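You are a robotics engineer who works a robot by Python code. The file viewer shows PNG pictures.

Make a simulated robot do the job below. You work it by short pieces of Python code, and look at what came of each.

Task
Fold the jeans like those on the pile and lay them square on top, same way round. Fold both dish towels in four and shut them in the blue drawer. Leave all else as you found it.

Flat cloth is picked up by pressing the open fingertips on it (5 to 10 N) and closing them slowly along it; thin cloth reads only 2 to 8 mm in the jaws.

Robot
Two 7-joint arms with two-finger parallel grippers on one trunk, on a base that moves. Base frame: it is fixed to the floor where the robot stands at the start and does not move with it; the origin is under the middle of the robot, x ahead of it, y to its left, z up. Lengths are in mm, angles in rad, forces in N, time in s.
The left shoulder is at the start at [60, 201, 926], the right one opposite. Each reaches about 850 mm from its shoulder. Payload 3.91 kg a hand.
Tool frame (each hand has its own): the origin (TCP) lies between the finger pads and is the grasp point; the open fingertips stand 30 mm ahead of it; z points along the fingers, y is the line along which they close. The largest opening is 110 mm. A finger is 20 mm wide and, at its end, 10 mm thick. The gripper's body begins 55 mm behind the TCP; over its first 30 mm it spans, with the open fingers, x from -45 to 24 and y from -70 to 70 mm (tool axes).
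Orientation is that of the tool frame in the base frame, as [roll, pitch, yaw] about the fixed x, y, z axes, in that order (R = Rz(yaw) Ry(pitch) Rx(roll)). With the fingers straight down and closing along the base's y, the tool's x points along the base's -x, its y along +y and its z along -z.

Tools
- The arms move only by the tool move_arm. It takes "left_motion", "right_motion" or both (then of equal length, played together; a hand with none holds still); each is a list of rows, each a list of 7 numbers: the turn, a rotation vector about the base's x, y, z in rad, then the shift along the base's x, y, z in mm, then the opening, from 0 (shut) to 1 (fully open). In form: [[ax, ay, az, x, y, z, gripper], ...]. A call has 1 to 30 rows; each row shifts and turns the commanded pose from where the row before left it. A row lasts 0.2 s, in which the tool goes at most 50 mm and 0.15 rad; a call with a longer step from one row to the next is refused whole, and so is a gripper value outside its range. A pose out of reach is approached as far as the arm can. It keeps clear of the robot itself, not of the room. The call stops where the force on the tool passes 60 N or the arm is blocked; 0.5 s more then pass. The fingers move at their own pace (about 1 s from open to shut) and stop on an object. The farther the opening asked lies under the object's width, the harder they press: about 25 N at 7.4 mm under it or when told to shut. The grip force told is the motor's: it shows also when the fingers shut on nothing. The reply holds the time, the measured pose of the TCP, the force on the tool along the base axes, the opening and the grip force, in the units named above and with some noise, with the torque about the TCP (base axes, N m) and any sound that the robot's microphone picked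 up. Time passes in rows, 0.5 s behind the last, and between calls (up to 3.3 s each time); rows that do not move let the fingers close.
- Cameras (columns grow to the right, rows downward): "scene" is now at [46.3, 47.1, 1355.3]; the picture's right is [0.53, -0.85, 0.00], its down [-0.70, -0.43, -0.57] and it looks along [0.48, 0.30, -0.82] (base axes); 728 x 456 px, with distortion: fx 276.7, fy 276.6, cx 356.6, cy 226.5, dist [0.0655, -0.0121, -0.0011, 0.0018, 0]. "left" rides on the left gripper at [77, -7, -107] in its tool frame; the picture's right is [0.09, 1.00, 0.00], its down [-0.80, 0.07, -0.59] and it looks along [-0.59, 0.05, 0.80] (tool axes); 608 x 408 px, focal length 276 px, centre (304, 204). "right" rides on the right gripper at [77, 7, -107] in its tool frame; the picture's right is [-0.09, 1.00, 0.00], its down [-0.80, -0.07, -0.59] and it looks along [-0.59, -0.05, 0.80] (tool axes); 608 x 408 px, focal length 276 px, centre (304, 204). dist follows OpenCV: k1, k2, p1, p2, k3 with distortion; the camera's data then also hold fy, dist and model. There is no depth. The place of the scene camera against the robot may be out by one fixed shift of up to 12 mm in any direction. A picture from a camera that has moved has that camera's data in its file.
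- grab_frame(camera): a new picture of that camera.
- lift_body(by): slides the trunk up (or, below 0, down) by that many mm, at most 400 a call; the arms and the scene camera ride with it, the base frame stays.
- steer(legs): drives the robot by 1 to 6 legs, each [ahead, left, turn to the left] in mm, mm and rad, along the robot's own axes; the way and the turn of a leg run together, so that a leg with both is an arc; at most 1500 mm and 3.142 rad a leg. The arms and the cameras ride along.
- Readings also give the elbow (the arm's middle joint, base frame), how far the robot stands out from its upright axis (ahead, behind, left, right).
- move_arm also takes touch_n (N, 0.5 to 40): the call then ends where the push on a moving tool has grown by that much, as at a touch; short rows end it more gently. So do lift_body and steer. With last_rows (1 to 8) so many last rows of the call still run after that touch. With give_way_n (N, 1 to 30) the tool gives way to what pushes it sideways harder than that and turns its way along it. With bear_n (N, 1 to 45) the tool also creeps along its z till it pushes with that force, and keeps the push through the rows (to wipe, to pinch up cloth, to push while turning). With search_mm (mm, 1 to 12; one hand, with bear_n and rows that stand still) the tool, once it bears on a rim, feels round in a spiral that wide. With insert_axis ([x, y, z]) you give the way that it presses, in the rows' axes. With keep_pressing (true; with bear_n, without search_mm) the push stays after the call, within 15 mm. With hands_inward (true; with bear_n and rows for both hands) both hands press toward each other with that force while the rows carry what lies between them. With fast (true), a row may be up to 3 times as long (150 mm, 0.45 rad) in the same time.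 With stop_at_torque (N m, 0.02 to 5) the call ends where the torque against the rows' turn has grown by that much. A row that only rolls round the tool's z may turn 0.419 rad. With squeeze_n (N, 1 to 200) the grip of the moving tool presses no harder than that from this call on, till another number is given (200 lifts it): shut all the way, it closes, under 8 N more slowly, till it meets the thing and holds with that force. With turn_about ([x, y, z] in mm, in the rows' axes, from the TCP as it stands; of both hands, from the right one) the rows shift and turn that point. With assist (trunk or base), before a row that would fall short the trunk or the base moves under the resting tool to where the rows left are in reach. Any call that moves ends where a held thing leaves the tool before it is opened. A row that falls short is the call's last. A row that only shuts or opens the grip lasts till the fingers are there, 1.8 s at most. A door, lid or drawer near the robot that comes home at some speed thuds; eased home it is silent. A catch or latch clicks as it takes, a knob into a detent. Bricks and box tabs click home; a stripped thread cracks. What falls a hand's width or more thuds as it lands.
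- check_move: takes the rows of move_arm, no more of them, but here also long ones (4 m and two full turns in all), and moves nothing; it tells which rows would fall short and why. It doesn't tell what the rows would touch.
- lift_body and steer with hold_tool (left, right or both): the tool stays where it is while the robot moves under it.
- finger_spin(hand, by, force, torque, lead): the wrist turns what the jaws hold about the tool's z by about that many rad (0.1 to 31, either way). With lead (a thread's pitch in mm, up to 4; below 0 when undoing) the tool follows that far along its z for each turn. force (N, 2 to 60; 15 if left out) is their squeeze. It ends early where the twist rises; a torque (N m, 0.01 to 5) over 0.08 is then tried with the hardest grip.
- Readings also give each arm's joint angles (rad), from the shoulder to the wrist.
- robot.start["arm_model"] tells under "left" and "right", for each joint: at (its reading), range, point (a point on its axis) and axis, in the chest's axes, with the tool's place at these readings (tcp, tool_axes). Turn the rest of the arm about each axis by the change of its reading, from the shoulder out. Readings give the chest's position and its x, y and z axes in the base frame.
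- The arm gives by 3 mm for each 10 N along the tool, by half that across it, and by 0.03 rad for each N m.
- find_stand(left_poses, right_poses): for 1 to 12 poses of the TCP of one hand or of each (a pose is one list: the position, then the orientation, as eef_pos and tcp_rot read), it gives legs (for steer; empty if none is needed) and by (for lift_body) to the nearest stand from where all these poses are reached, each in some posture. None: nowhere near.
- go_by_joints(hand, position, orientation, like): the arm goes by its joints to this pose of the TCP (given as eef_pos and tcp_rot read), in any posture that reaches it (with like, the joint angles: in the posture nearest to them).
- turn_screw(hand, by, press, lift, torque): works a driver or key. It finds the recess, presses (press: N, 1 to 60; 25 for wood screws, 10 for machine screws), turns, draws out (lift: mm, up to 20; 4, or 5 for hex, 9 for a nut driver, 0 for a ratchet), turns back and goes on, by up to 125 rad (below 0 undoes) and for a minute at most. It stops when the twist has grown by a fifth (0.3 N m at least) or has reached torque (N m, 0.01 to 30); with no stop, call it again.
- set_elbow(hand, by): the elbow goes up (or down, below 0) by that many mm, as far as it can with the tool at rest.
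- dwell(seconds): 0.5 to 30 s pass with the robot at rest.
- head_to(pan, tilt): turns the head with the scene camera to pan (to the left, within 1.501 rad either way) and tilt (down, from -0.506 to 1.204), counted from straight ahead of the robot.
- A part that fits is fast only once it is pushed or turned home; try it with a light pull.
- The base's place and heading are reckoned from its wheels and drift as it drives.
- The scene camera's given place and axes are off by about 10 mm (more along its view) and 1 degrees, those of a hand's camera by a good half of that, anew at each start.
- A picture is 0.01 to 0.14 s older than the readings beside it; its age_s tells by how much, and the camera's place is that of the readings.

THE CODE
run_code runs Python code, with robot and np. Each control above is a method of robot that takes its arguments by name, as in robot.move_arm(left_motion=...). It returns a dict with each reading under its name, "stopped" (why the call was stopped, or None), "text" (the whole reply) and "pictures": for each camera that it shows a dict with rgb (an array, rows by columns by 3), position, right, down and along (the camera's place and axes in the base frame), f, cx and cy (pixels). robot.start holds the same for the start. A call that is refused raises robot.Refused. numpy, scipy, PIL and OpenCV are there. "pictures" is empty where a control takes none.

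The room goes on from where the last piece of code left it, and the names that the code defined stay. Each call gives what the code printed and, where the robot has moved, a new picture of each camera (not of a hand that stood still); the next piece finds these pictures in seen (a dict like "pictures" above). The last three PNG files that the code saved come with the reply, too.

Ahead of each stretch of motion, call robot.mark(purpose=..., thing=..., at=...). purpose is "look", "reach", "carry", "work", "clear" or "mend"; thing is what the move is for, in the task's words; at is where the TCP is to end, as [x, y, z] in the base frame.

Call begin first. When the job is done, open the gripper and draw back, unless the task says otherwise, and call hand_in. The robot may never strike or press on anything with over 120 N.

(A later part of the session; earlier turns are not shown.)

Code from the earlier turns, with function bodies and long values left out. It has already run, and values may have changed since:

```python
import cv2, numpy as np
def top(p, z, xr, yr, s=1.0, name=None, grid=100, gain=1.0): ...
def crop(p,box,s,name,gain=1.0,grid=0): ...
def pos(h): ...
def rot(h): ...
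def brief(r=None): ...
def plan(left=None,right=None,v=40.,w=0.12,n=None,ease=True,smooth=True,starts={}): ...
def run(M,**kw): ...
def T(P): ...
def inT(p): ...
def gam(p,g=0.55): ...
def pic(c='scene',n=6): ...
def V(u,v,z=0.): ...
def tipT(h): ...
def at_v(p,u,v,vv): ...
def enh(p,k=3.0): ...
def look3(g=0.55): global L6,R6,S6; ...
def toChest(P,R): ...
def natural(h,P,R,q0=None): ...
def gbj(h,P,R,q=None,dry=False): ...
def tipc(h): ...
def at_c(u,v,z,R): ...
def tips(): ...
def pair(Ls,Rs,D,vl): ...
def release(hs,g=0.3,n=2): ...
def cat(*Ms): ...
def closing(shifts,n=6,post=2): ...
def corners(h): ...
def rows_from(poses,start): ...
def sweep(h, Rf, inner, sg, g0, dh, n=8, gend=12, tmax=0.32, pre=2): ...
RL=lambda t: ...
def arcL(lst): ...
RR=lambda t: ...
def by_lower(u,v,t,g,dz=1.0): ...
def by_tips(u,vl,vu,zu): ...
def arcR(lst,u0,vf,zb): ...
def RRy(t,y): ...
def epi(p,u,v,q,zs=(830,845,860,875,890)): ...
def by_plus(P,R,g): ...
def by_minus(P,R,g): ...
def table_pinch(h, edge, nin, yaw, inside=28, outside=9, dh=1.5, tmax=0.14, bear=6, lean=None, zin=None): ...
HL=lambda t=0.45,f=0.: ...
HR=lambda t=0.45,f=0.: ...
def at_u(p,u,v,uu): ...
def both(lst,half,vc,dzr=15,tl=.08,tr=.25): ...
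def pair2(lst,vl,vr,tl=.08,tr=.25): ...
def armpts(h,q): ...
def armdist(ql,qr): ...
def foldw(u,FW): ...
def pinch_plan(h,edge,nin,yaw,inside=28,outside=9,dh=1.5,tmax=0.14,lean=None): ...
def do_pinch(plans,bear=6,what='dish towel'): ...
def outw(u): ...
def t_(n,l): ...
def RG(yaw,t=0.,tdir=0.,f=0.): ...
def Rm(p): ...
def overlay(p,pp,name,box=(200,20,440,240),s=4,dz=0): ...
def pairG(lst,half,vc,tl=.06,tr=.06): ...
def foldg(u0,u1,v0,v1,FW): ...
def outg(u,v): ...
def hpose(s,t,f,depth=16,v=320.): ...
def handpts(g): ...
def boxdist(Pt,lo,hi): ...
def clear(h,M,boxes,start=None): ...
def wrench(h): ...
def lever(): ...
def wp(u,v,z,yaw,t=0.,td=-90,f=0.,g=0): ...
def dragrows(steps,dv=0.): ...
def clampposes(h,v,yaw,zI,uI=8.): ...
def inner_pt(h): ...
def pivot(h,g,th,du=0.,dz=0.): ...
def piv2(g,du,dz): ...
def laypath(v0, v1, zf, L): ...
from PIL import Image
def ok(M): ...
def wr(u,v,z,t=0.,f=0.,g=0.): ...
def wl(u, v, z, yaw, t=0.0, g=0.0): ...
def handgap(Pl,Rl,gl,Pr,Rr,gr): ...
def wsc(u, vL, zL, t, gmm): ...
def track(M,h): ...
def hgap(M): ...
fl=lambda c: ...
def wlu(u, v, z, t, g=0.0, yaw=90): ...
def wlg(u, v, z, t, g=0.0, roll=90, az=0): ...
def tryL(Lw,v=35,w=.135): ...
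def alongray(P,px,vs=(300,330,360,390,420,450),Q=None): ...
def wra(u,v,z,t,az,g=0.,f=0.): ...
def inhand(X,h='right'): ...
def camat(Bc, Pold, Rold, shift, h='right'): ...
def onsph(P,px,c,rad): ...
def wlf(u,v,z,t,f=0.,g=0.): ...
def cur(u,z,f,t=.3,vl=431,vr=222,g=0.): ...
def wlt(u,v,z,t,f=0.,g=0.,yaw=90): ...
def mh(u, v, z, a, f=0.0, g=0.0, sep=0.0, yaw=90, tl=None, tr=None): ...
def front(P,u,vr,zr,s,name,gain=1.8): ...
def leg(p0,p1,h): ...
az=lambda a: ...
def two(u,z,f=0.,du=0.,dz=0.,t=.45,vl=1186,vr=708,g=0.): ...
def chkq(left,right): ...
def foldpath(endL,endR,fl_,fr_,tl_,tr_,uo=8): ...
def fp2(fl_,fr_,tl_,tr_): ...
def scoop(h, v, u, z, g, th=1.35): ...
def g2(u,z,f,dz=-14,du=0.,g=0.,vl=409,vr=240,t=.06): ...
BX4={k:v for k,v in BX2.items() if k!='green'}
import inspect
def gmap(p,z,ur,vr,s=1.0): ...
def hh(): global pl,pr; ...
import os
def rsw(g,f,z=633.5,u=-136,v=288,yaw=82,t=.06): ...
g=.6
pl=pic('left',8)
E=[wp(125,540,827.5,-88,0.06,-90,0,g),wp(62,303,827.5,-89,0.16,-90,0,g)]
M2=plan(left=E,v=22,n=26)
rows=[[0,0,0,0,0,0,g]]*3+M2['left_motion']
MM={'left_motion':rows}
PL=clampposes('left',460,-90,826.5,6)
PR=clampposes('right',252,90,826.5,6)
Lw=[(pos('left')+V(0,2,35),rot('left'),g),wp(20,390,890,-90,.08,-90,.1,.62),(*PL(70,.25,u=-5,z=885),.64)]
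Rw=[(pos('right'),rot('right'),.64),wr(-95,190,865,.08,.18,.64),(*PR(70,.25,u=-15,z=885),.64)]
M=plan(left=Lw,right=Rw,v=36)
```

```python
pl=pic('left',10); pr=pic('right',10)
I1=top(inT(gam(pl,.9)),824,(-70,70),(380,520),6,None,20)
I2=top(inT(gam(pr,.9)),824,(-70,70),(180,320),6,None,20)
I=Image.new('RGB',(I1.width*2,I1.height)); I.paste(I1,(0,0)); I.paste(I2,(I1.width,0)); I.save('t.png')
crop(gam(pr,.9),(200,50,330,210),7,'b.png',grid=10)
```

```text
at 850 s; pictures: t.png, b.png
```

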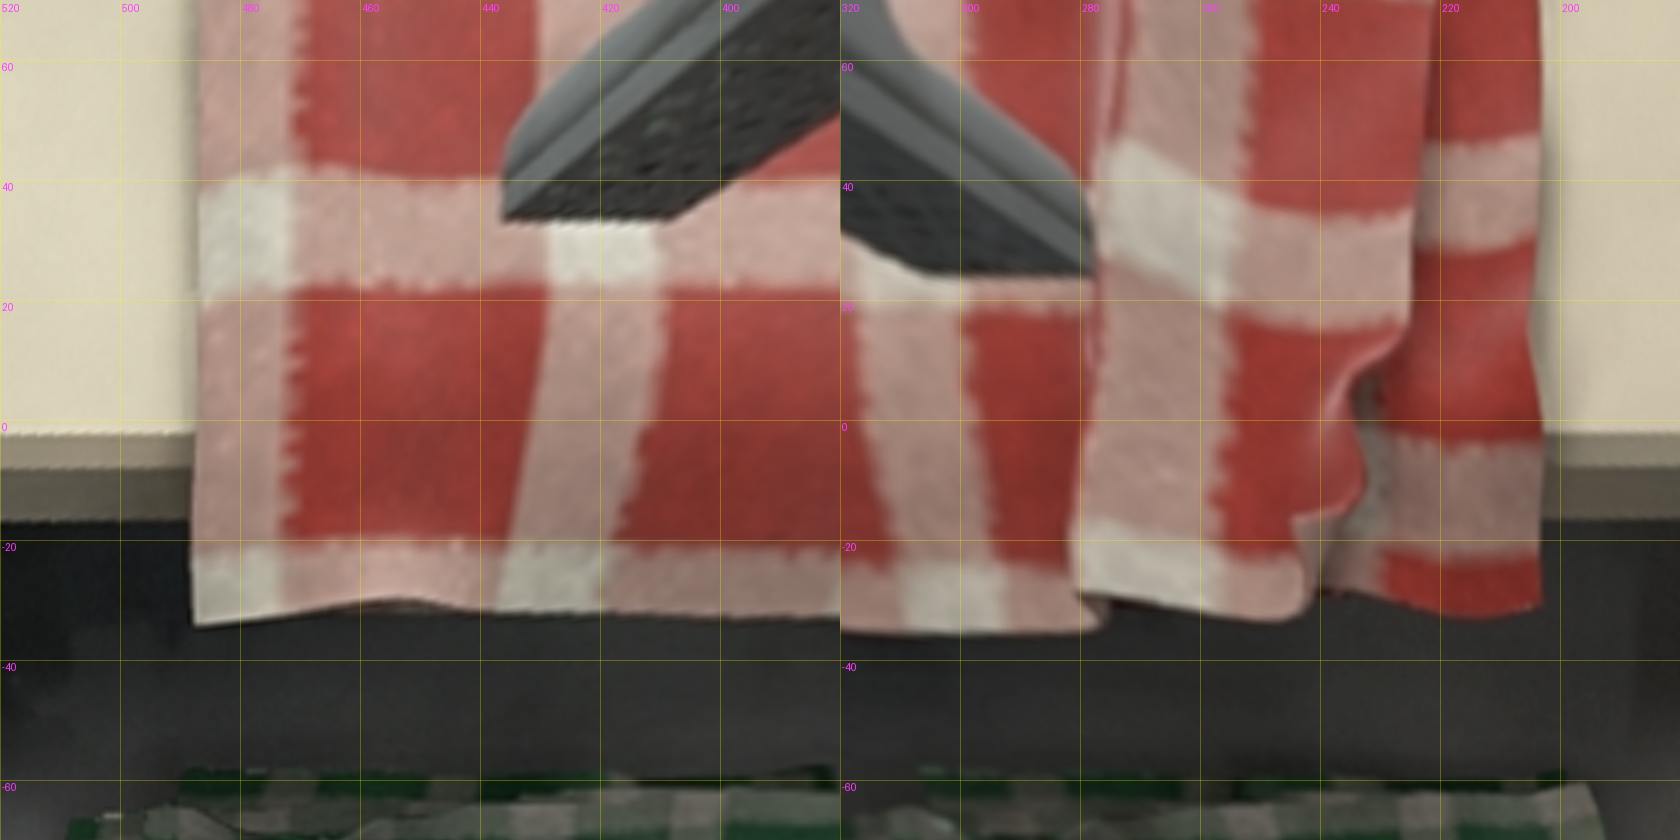

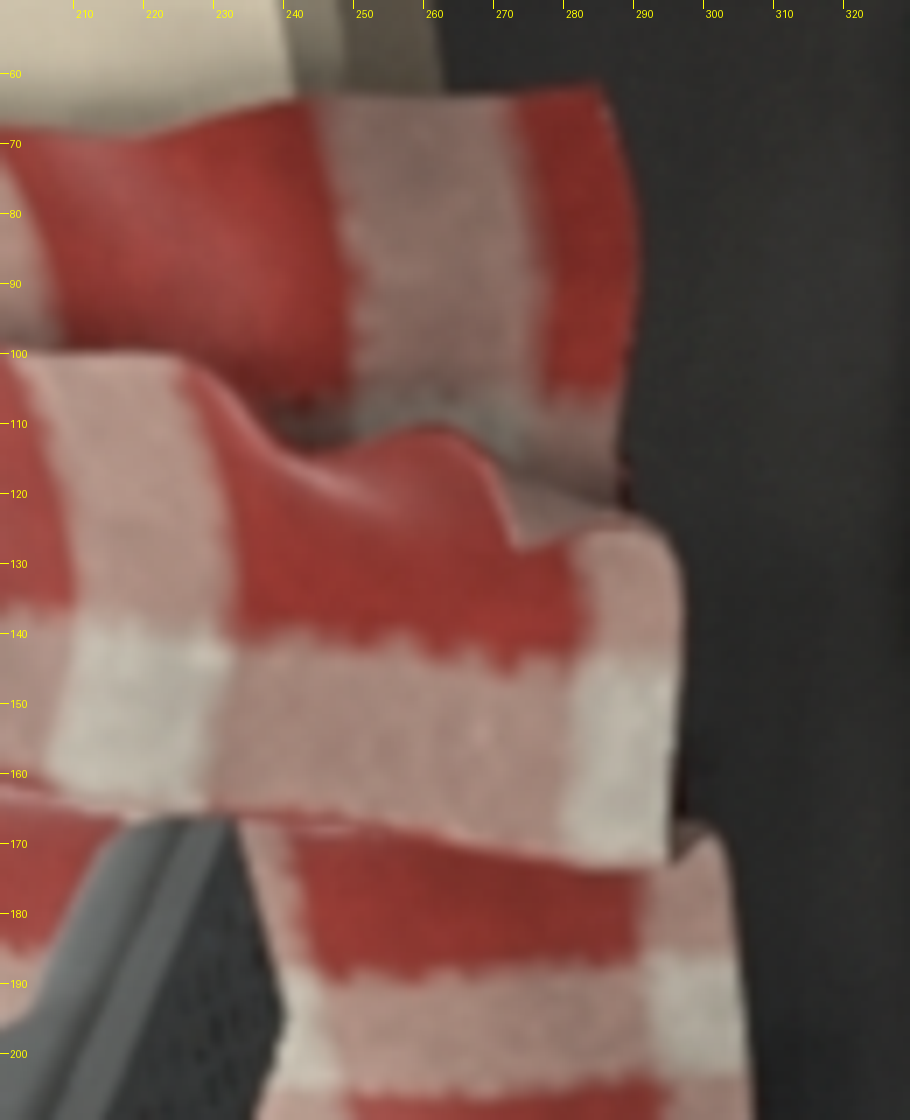

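```python
PL=clampposes('left',463,-90,826.5,6); PR=clampposes('right',254,90,826.5,6)
def cl(P): return [(*P(70,.4,u=4,z=850),.64),(*P(68,.7,u=6,z=829),.62),(*P(62,1.06,u=6,z=827),62/110)]
Lw,Rw=cl(PL),cl(PR)
M=plan(left=Lw,right=Rw,v=25,w=.11)
print(len(M['left_motion']),hgap(M)); print(clear('left',M,BX4)); print(clear('right',M,BX4))
if ok(M):
    robot.mark(purpose='reach',thing='red dish towel',at=[float(x) for x in Lw[-1][0]])
    r=run(M); brief(); tips(); hh()
```

```text
9 [85, 85, 85, 85, 85, 85, 85, 85, 85]
{'slab': np.float64(5.4), 'leg': np.float64(358.2), 'panel': np.float64(107.9), 'bar': np.float64(195.7), 'wallR': np.float64(289.1), 'wallL': np.float64(66.3), 'apron': np.float64(45.7), 'floor': np.float64(136.1), 'chest': np.float64(123.2)}
{'slab': np.float64(5.4), 'leg': np.float64(170.3), 'panel': np.float64(107.9), 'bar': np.float64(195.7), 'wallR': np.float64(112.0), 'wallL': np.float64(225.8), 'apron': np.float64(45.7), 'floor': np.float64(136.1), 'chest': np.float64(123.2)}
every row is in reach
t 854.1 stopped: None | base [-51.3, 510.7, -0.039] chest z 1143.1
  left [416.9, 484.1, 814.9] [2.077, -0.002, 1.532] F [-0.8, -0.8, -0.6] gap 61.1 g 0.1 elb [315.0, 564.0, 1208.0]
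  right [407.6, 275.8, 814.5] [-2.084, -0.003, -1.616] F [0.2, 0.4, 0.0] gap 62.4 g 0.1 elb [311.0, 428.0, 1180.0]
  >> left joints allow a turn about the tool's z of [0.0, -5.934]
  >> right joints allow a turn about the tool's z of [6.283, 0.0]
left tip [ -9.1 463.1 800.4] gap 61.1 g 0.1 F [-0.8, -0.8, -0.6]
right tip [ -9.9 254.4 799.8] gap 62.4 g 0.1 F [0.2, 0.4, 0.0]
at 854 s; pictures: scene, right, left, h.png
```

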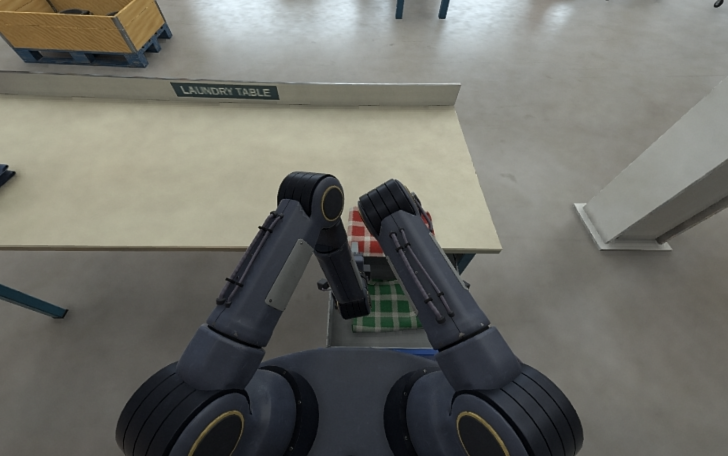

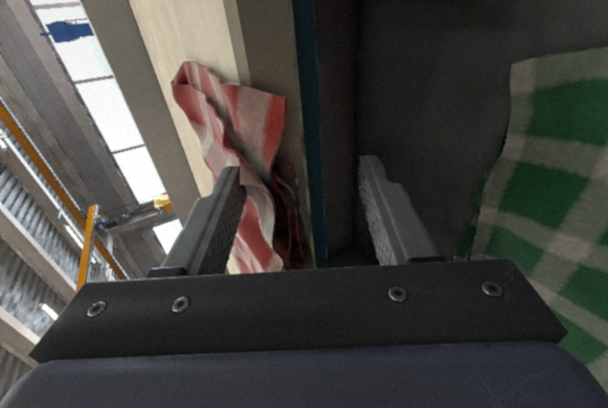

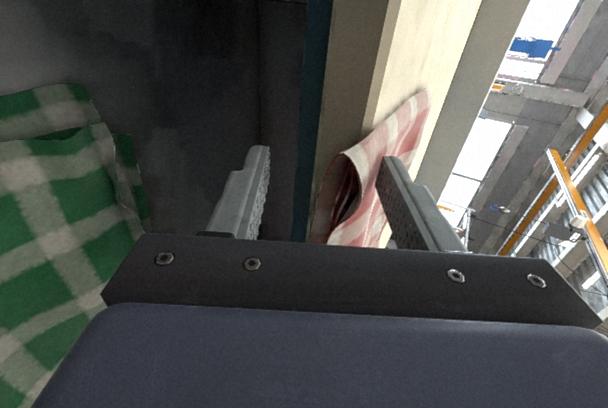

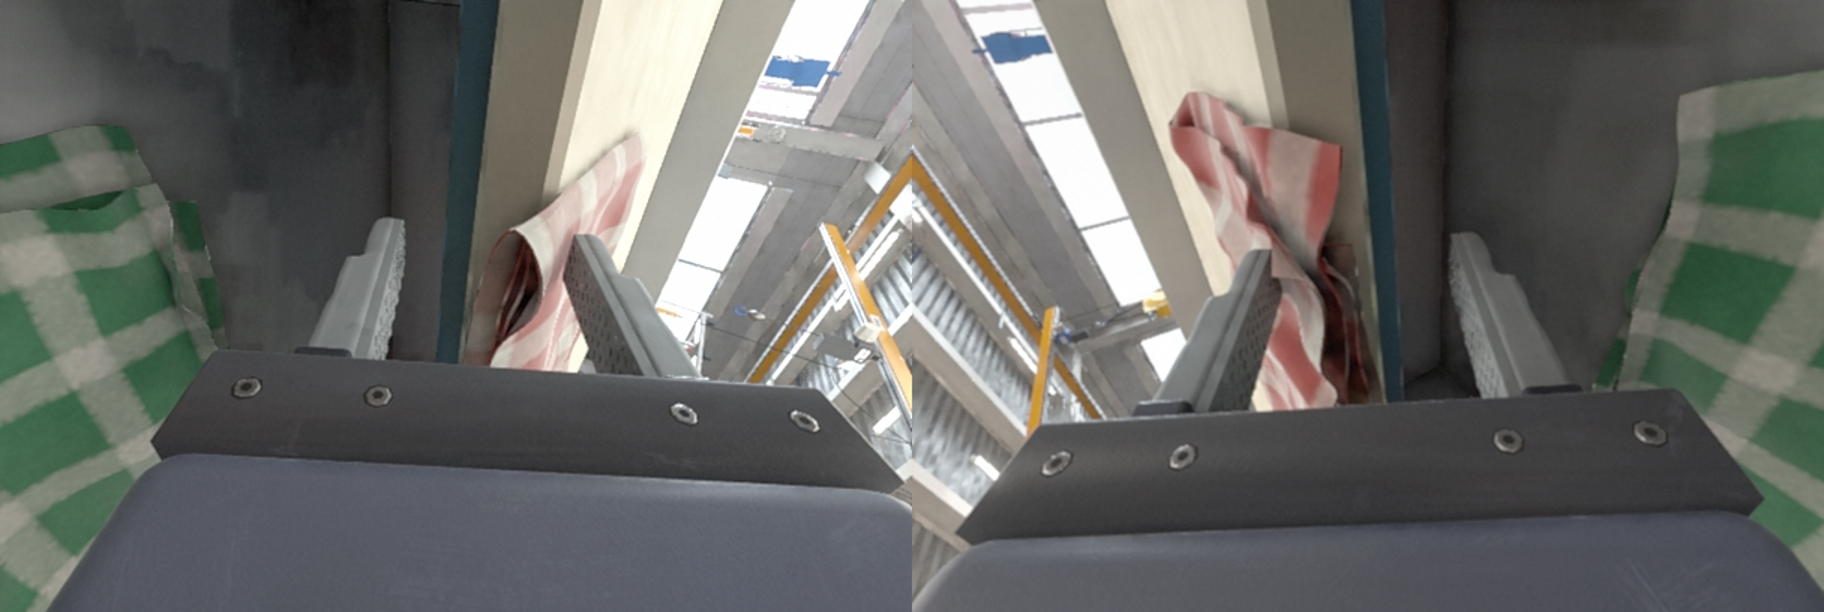

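```python
pl=pic('left',12); pr=pic('right',12)
I1=crop(gam(pl,.5),(290,120,410,250),7,'a.png',grid=10)
I2=crop(gam(pr,.5),(215,140,335,275),7,'b.png',grid=10)
I=Image.new('RGB',(1680,945)); I.paste(I1,(0,0)); I.paste(I2,(840,0)); I.save('a.png'); os.remove('b.png')
Lc,Rc=inT(pl),inT(pr)
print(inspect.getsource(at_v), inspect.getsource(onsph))
print(Lc['position'],Rc['position'])
```

```text
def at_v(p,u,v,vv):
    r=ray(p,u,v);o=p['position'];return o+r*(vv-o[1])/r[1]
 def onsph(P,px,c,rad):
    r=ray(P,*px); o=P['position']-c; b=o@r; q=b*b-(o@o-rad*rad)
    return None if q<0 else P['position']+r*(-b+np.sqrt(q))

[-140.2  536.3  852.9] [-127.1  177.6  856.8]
at 854 s; pictures: a.png
```

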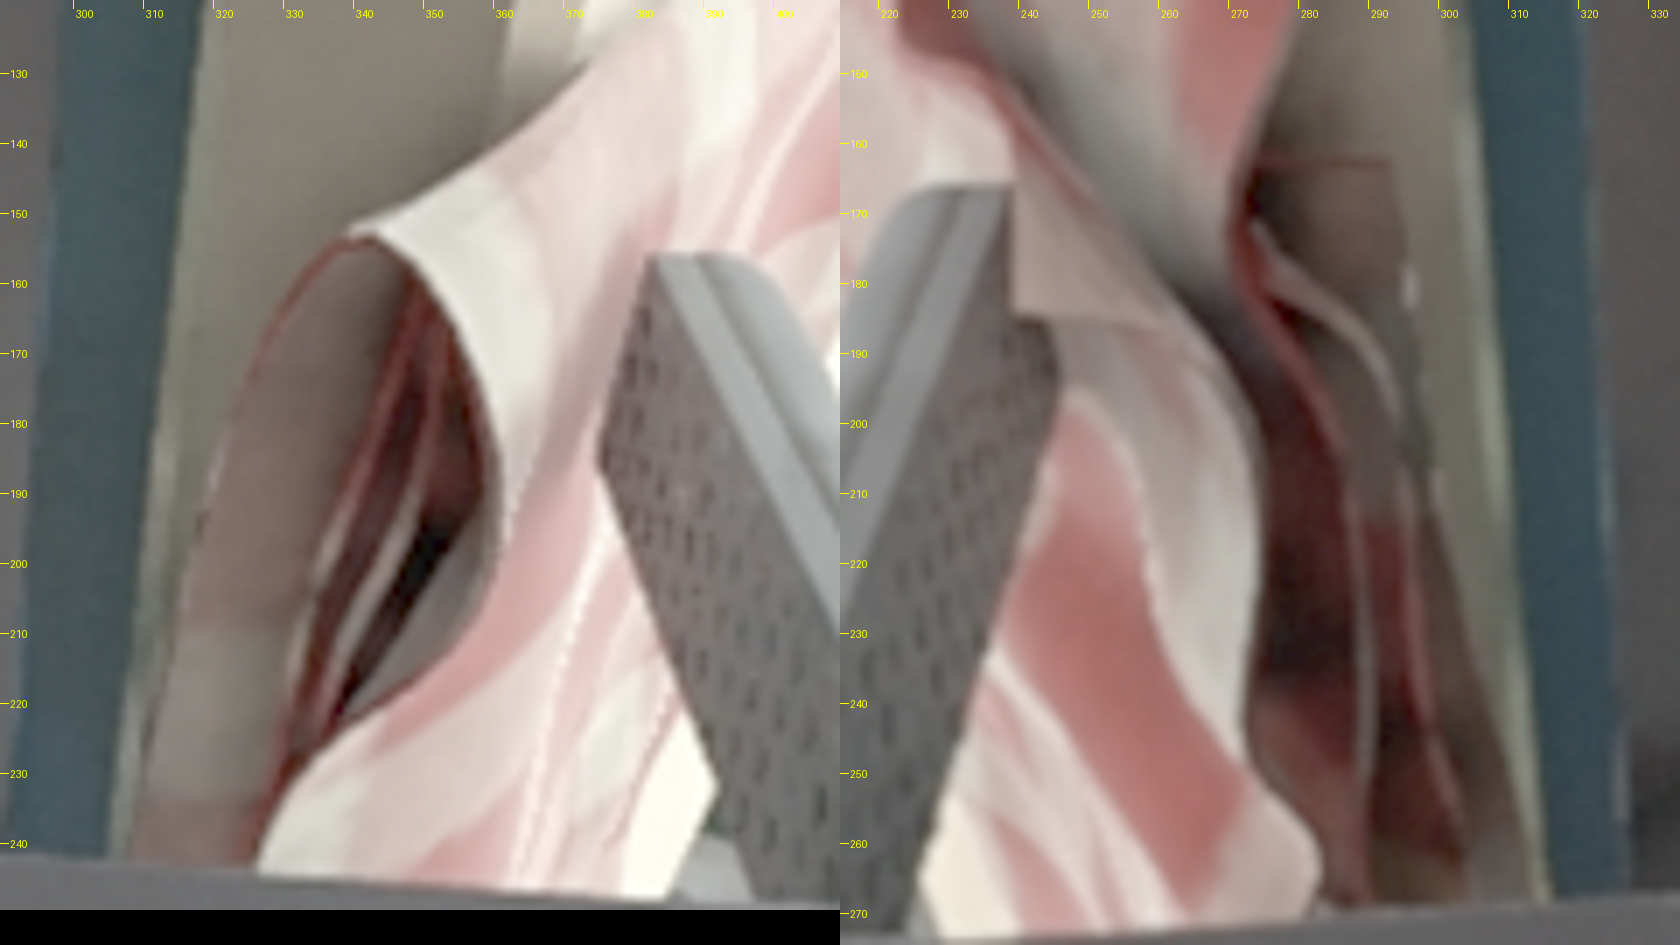

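```python
for nm,C_,px,vv in [('R corner',Rc,(293,163),232),('R edge',Rc,(298,205),254),('R edge2',Rc,(306,240),280),('L edge',Lc,(320,190),463),('L edge2',Lc,(312,225),440),('L fold',Lc,(340,153),488)]:
    print(nm,at_v(C_,*px,vv).round(1), [at_u(C_,*px,u).round(0) for u in (-5,-15,-25)])
def sc(h,v,th): return [scoop(h,v,-9,776,54,th-.05),scoop(h,v,-6,782,47,th),scoop(h,v,-6,800,29,th),scoop(h,v,-5.5,815,14,th),scoop(h,v,-5,823,5,th)]
for th in (1.3,1.2):
    Lw,Rw=sc('left',463,th),sc('right',254,th)
    M=plan(left=Lw,right=Rw,v=8,w=.09)
    print(th,len(M['left_motion']),[T(p+R.apply([0,g*55,30])).round(0) for p,R,g in Lw]); print(clear('left',M,BX4)); print(clear('right',M,BX4)); ok(M)
```

```text
R corner [-32.2 232.  813. ] [array([ -5., 248., 801.]), array([-15., 242., 805.]), array([-25., 236., 810.])]
R edge [-32.4 254.  813.1] [array([ -5., 276., 800.]), array([-15., 268., 805.]), array([-25., 260., 810.])]
R edge2 [-30.4 280.  809.8] [array([ -5., 307., 798.]), array([-15., 296., 802.]), array([-25., 286., 807.])]
L edge [-34.4 463.  810.4] [array([ -5., 443., 799.]), array([-15., 450., 803.]), array([-25., 457., 807.])]
L edge2 [-34.8 440.  809. ] [array([ -5., 413., 797.]), array([-15., 422., 801.]), array([-25., 431., 805.])]
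L fold [-40.6 488.  819.2] [array([ -5., 471., 807.]), array([-15., 476., 811.]), array([-25., 480., 814.])]
1.3 7 [array([  8., 463., 827.]), array([  7., 463., 827.]), array([  2., 463., 828.]), array([ -2., 463., 828.]), array([ -4., 463., 825.])]
{'slab': np.float64(5.3), 'leg': np.float64(355.3), 'panel': np.float64(93.2), 'bar': np.float64(174.7), 'wallR': np.float64(284.1), 'wallL': np.float64(52.7), 'apron': np.float64(40.7), 'floor': np.float64(133.2), 'chest': np.float64(136.8)}
{'slab': np.float64(5.3), 'leg': np.float64(169.0), 'panel': np.float64(93.2), 'bar': np.float64(174.7), 'wallR': np.float64(91.3), 'wallL': np.float64(219.3), 'apron': np.float64(40.7), 'floor': np.float64(133.2), 'chest': np.float64(136.8)}
every row is in reach
1.2 6 [array([ 13., 463., 825.]), array([ 11., 463., 826.]), array([  5., 463., 827.]), array([ -0., 463., 828.]), array([ -4., 463., 825.])]
{'slab': np.float64(5.2), 'leg': np.float64(354.1), 'panel': np.float64(102.8), 'bar': np.float64(187.6), 'wallR': np.float64(286.4), 'wallL': np.float64(59.4), 'apron': np.float64(40.6), 'floor': np.float64(135.9), 'chest': np.float64(134.5)}
{'slab': np.float64(5.2), 'leg': np.float64(167.4), 'panel': np.float64(102.8), 'bar': np.float64(187.6), 'wallR': np.float64(102.0), 'wallL': np.float64(222.3), 'apron': np.float64(40.6), 'floor': np.float64(135.8), 'chest': np.float64(134.5)}
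every row is in reach
at 854 s; pictures: scene
```

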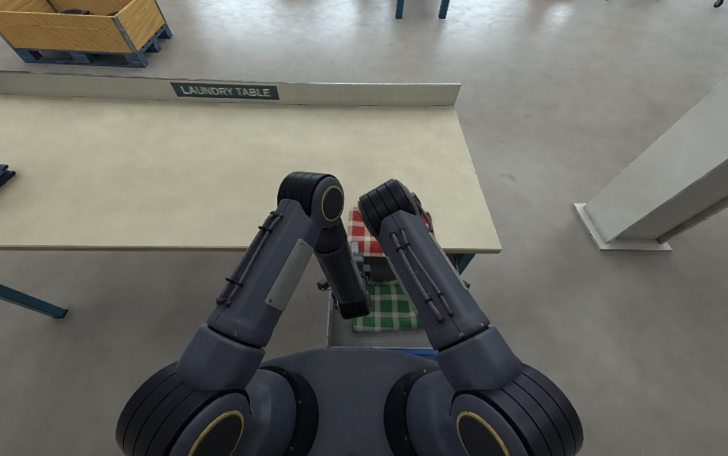

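```python
def sc(h,v): return [scoop(h,v,-19,775,57,1.12),scoop(h,v,-13,781,50,1.18),scoop(h,v,-10,791,40,1.2),scoop(h,v,-8,802,29,1.2),scoop(h,v,-6.5,813,17,1.2),scoop(h,v,-5,823.5,5,1.2)]
M={h+'_motion':rows_from(sc(h,v),(pos(h),rot(h))) for h,v in (('left',463),('right',254))}
for h in M: M[h]=M[h]+[[0]*7]*4
print(np.round(M['right_motion'],2))
if ok(M):
    robot.mark(purpose='reach',thing='red dish towel',at=[float(x) for x in sc('left',463)[-1][0]])
    r=run(M,squeeze_n=200); brief(); tips(); hh()
```

```text
[[ 0.  -0.1  0.   2.4 -0.6 -0.8  0.5]
 [-0.  -0.1 -0.   2.4 -0.1  1.8  0.5]
 [-0.  -0.  -0.   0.5 -0.   5.   0.4]
 [ 0.   0.   0.   0.  -0.   5.9  0.3]
 [ 0.   0.   0.  -0.7  0.   5.4  0.1]
 [ 0.   0.   0.  -0.7  0.   4.9  0. ]
 [ 0.   0.   0.   0.   0.   0.   0. ]
 [ 0.   0.   0.   0.   0.   0.   0. ]
 [ 0.   0.   0.   0.   0.   0.   0. ]
 [ 0.   0.   0.   0.   0.   0.   0. ]]
every row is in reach
t 856.3 stopped: None | base [-51.3, 510.7, -0.039] chest z 1143.0
  left [419.9, 484.2, 836.4] [1.939, -0.003, 1.531] F [-0.5, -1.3, 0.2] gap 5.1 g 23.3 elb [314.0, 560.0, 1203.0]
  right [412.1, 274.8, 836.8] [-1.937, -0.002, -1.607] F [0.6, 0.4, 1.2] gap 4.5 g 25.2 elb [312.0, 428.0, 1171.0]
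  >> left_mean force [-0.52, -1.06, 0.4]
  >> right_mean force [0.57, 0.32, 1.09]
  >> left joints allow a turn about the tool's z of [0.0, -5.934]
  >> right joints allow a turn about the tool's z of [6.283, 0.0]
left tip [ -4.4 463.3 825.6] gap 5.1 g 23.3 F [-0.5, -1.3, 0.2]
right tip [ -3.5 253.8 826.1] gap 4.5 g 25.2 F [0.6, 0.4, 1.2]
at 856 s; pictures: scene, right, left, h.png
```

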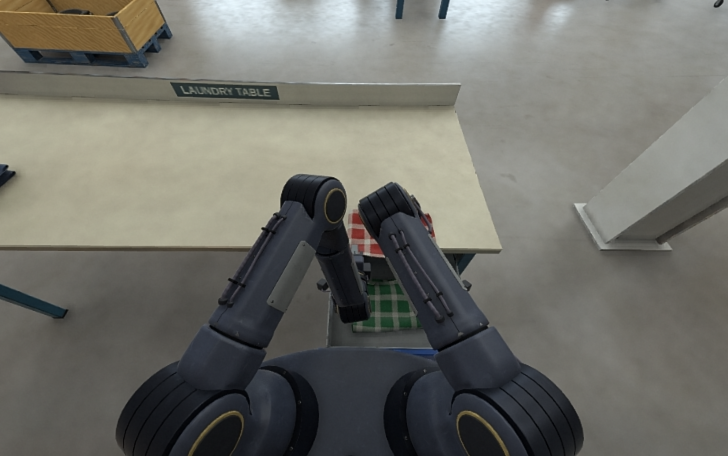

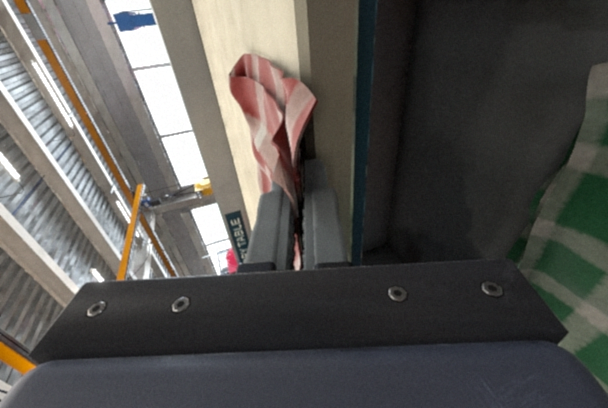

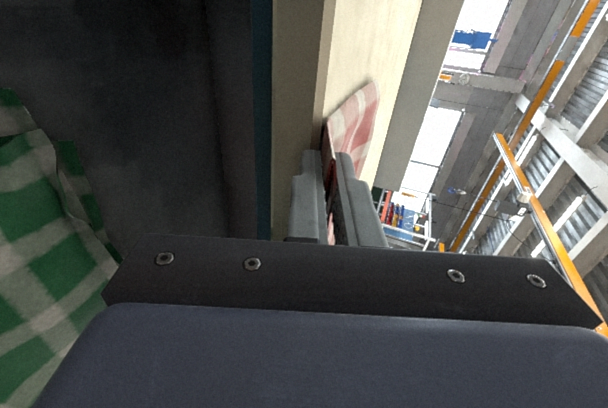

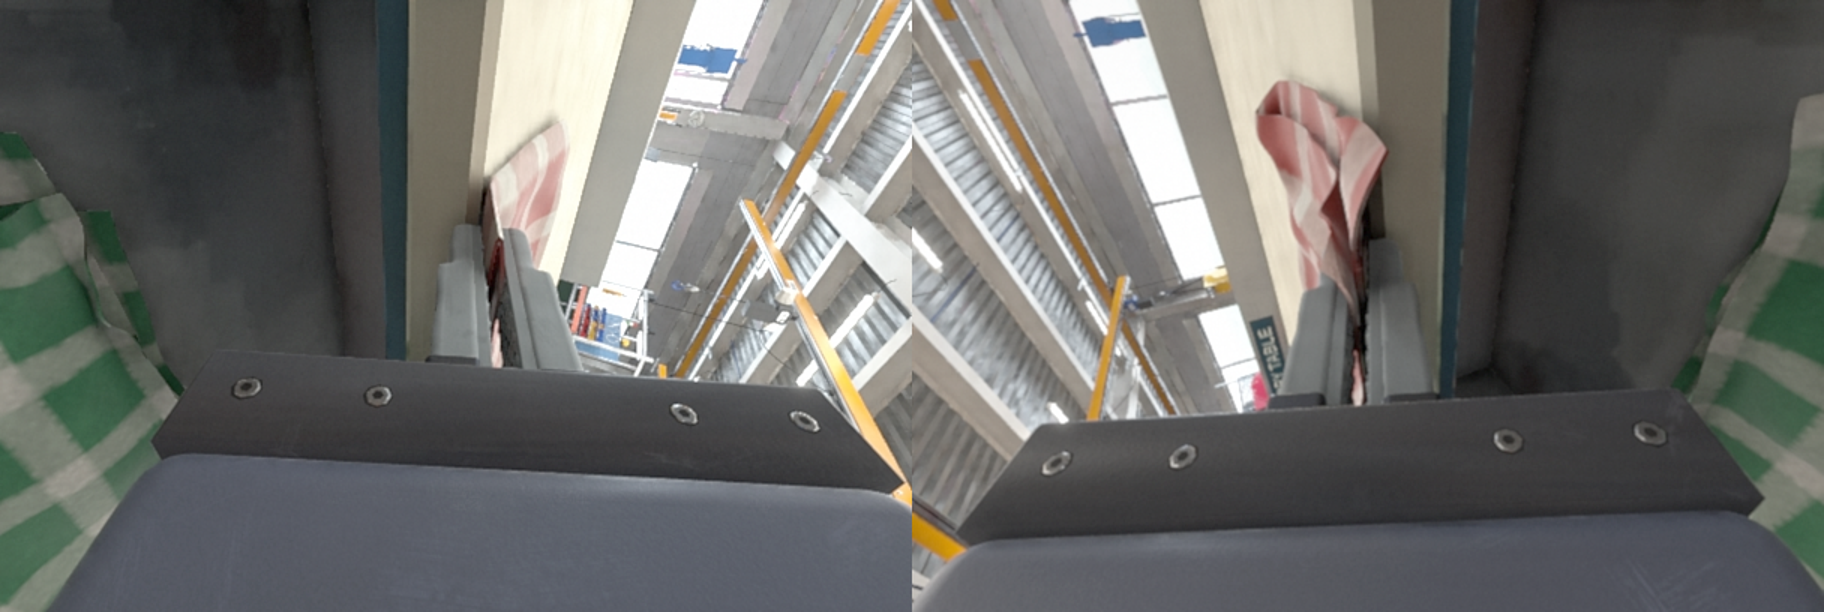

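```python
def g3(u,z,f,g=0.,t=0.,vl=463.5,vr=253.5): return wlf(u,vl,z,t,f,g),wr(u,vr,z,t,f,g)
WP=[g3(-12,870,1.0),g3(-26,935,.72),g3(-34,985,.5)]
M=plan(left=[a for a,b in WP],right=[b for a,b in WP],v=22,w=.09)
print(len(M['left_motion']),hgap(M)); print(clear('left',M,BX4)); print(clear('right',M,BX4))
if ok(M):
    robot.mark(purpose='carry',thing='red dish towel',at=[float(x) for x in WP[-1][0][0]])
    r=run(M); brief(); tips(); hh(); ps=pic('scene',8); crop(gam(ps,.8),(300,170,490,350),6,'c.png',grid=20)
```

```text
10 [85, 86, 86, 86, 86, 86, 86, 86, 86, 86]
{'slab': np.float64(11.2), 'leg': np.float64(363.5), 'panel': np.float64(119.6), 'bar': np.float64(208.1), 'wallR': np.float64(295.5), 'wallL': np.float64(85.8), 'apron': np.float64(57.1), 'floor': np.float64(176.3), 'chest': np.float64(115.0)}
{'slab': np.float64(10.8), 'leg': np.float64(173.3), 'panel': np.float64(119.8), 'bar': np.float64(208.4), 'wallR': np.float64(128.2), 'wallL': np.float64(234.4), 'apron': np.float64(56.8), 'floor': np.float64(176.5), 'chest': np.float64(115.0)}
every row is in reach
t 859.4 stopped: None | base [-51.3, 510.7, -0.039] chest z 1143.6
  left [404.4, 485.0, 1011.0] [2.642, 0.004, 1.531] F [-0.7, -1.0, -0.8] gap 5.1 g 23.0 elb [233.0, 709.0, 1403.0]
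  right [394.6, 275.6, 1010.7] [-2.644, 0.004, -1.614] F [-0.1, 0.8, 0.0] gap 4.5 g 24.7 elb [127.0, 268.0, 1455.0]
  >> left joints allow a turn about the tool's z of [0.0, -6.283]
  >> right joints allow a turn about the tool's z of [5.934, -2.618]
left tip [-33.5 463.3 984.7] gap 5.1 g 23.0 F [-0.7, -1.0, -0.8]
right tip [-34.7 253.9 984.3] gap 4.5 g 24.7 F [-0.1, 0.8, 0.0]
at 861 s; pictures: scene, right, left, h.png, c.png
```

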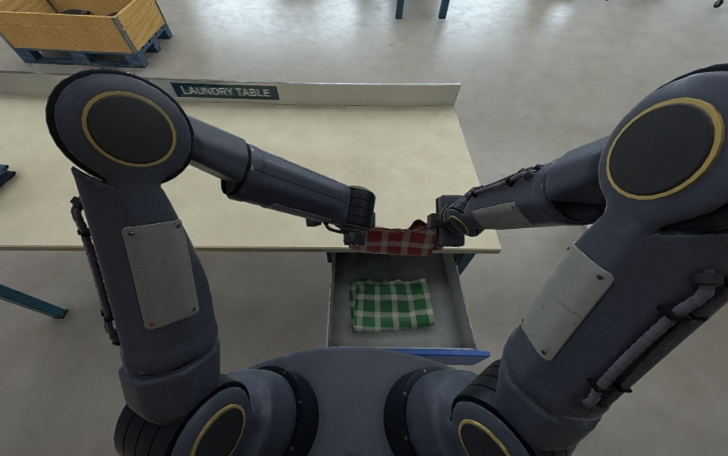

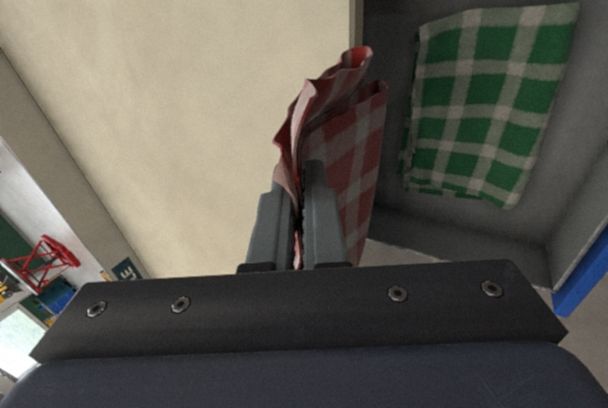

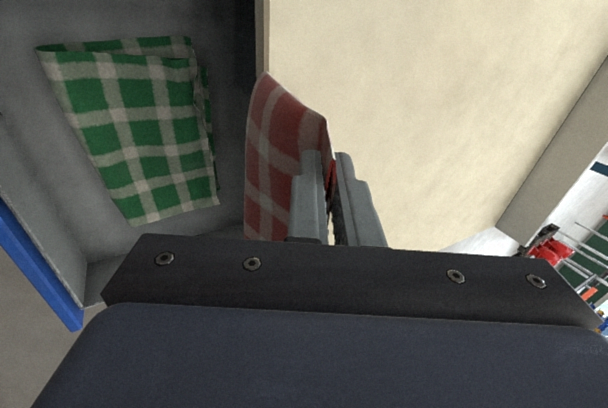

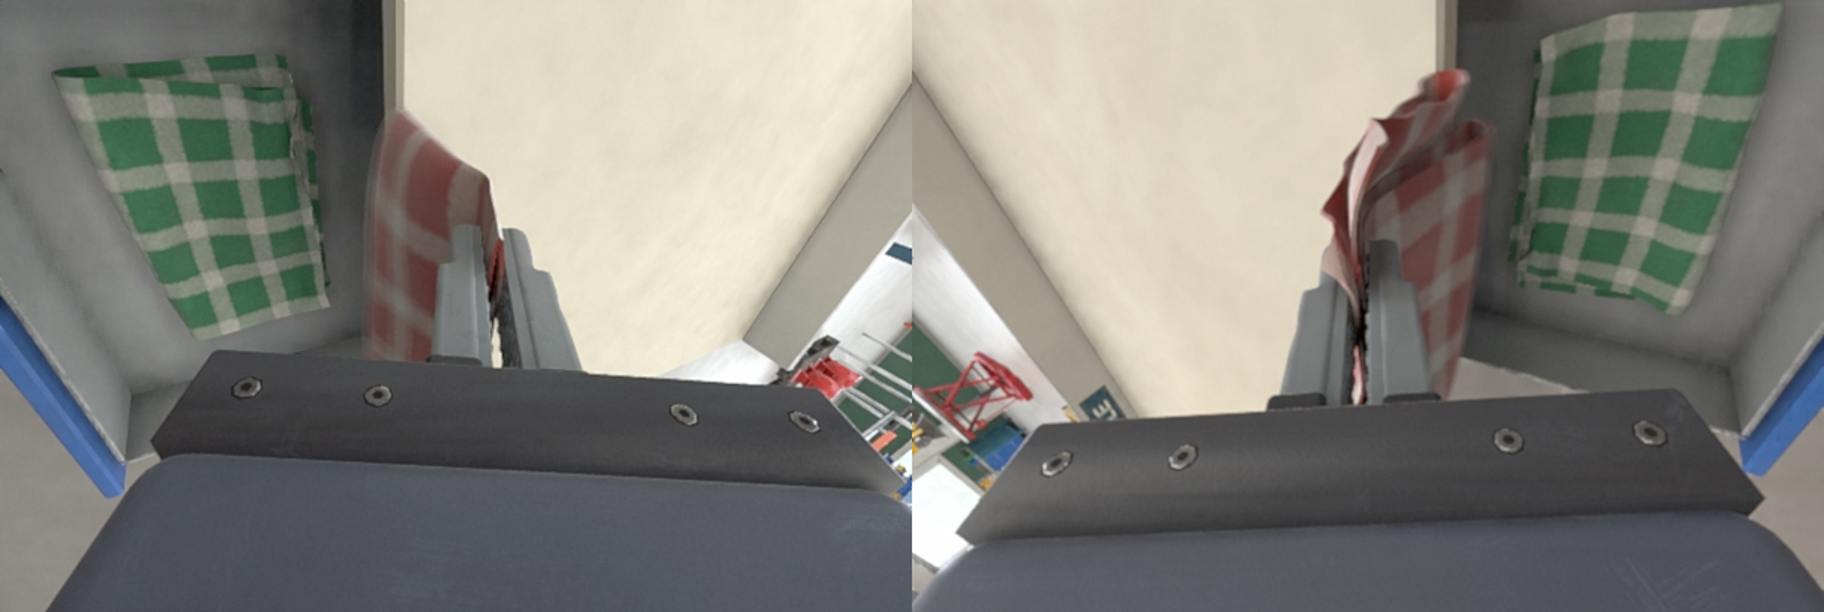

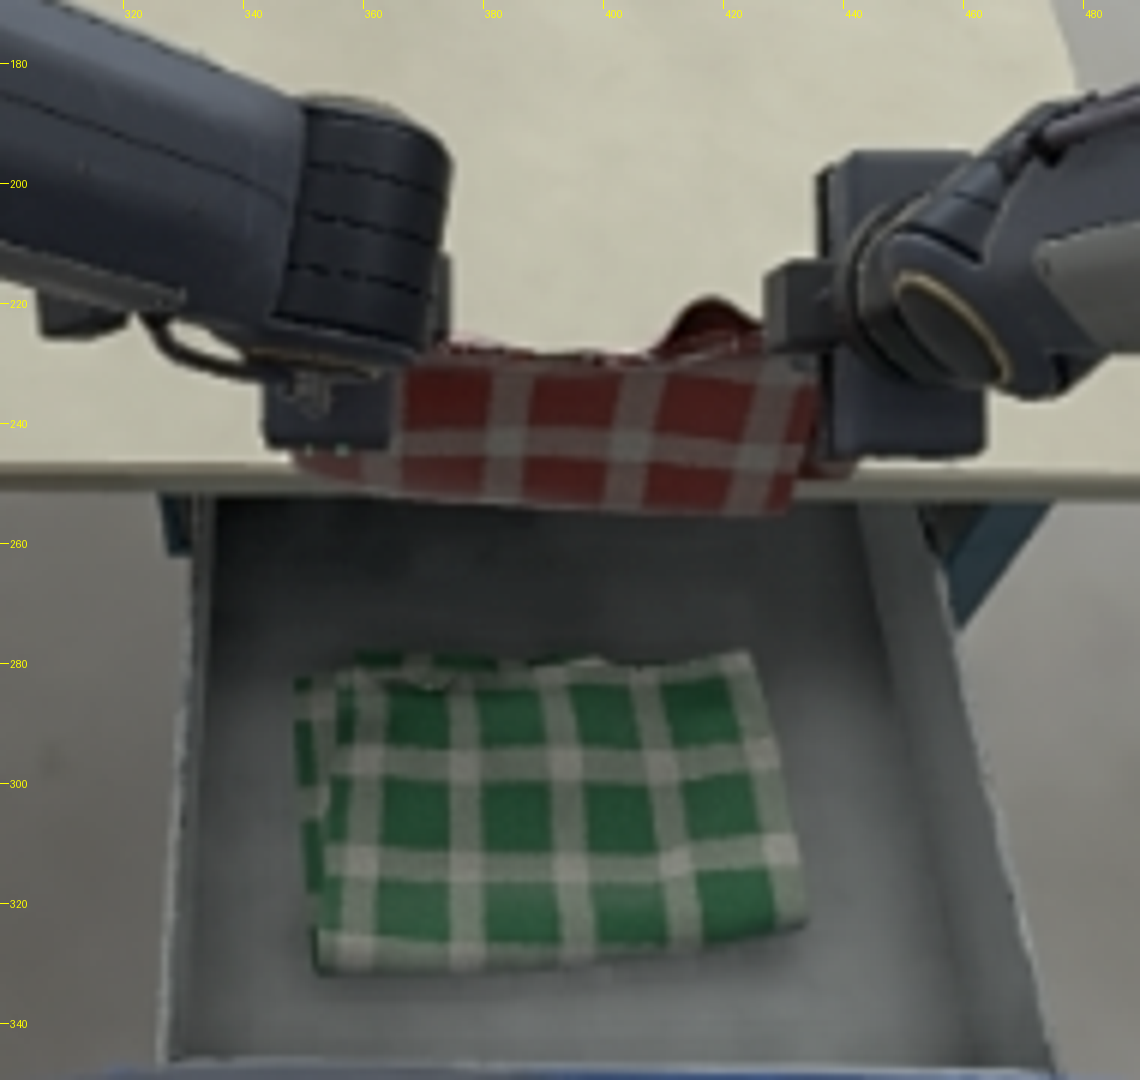

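```python
WP=[g3(-50,965,.48),g3(-46,900,.45,vl=462,vr=252),g3(-32,825,.42,vl=460,vr=250)]
M=plan(left=[a for a,b in WP],right=[b for a,b in WP],v=18,w=.09)
print(len(M['left_motion']),hgap(M)); print(clear('left',M,BX4)); print(clear('right',M,BX4))
k=dict(vl=460,vr=250)
WP2=[g3(-38,800,.42,**k),g3(-62,776,.4,**k),g3(-100,745,.35,**k),g3(-140,706,.28,**k),g3(-170,674,.2,**k),g3(-182,654,.16,**k)]
M2=plan(left=[a for a,b in WP2],right=[b for a,b in WP2],v=18,w=.09,starts={'left':WP[-1][0],'right':WP[-1][1]})
MM=cat(M,M2); print(len(MM['left_motion'])); print(clear('left',MM,BX4)); print(clear('right',MM,BX4))
if ok(MM):
    robot.mark(purpose='carry',thing='red dish towel',at=[float(x) for x in WP2[-1][0][0]])
    r=run(M); brief(); tips(); hh(); ps=pic('scene',8); crop(gam(ps,.8),(300,170,490,350),6,'c.png',grid=20)
```

```text
11 [86, 86, 86, 86, 86, 86, 86, 86, 86, 86, 86]
{'slab': np.float64(24.6), 'leg': np.float64(362.9), 'panel': np.float64(184.4), 'bar': np.float64(270.6), 'wallR': np.float64(327.4), 'wallL': np.float64(108.9), 'apron': np.float64(69.8), 'floor': np.float64(192.9), 'chest': np.float64(123.9)}
{'slab': np.float64(24.6), 'leg': np.float64(174.6), 'panel': np.float64(184.4), 'bar': np.float64(270.6), 'wallR': np.float64(149.8), 'wallL': np.float64(275.6), 'apron': np.float64(69.8), 'floor': np.float64(192.9), 'chest': np.float64(123.9)}
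26
{'slab': np.float64(23.8), 'leg': np.float64(348.3), 'panel': np.float64(7.6), 'bar': np.float64(73.8), 'wallR': np.float64(278.4), 'wallL': np.float64(37.0), 'apron': np.float64(65.0), 'floor': np.float64(24.4), 'chest': np.float64(72.6)}
{'slab': np.float64(23.8), 'leg': np.float64(171.7), 'panel': np.float64(7.6), 'bar': np.float64(73.8), 'wallR': np.float64(44.1), 'wallL': np.float64(219.7), 'apron': np.float64(65.0), 'floor': np.float64(24.4), 'chest': np.float64(72.6)}
every row is in reach
t 864.2 stopped: None | base [-51.3, 510.7, -0.039] chest z 1143.6
  left [407.5, 481.3, 853.0] [2.724, -0.003, 1.531] F [-0.8, -1.0, -0.8] gap 5.0 g 22.6 elb [306.0, 649.0, 1306.0]
  right [400.0, 270.8, 852.5] [-2.719, -0.002, -1.614] F [0.0, 0.5, -0.2] gap 4.5 g 25.2 elb [270.0, 355.0, 1339.0]
  >> left joints allow a turn about the tool's z of [0.349, -6.283]
  >> right joints allow a turn about the tool's z of [6.283, -1.92]
left tip [-32.4 460.  825.6] gap 5.0 g 22.6 F [-0.8, -1.0, -0.8]
right tip [-31.1 249.1 825.1] gap 4.5 g 25.2 F [0.0, 0.5, -0.2]
at 864 s; pictures: scene, right, left, h.png, c.png
```

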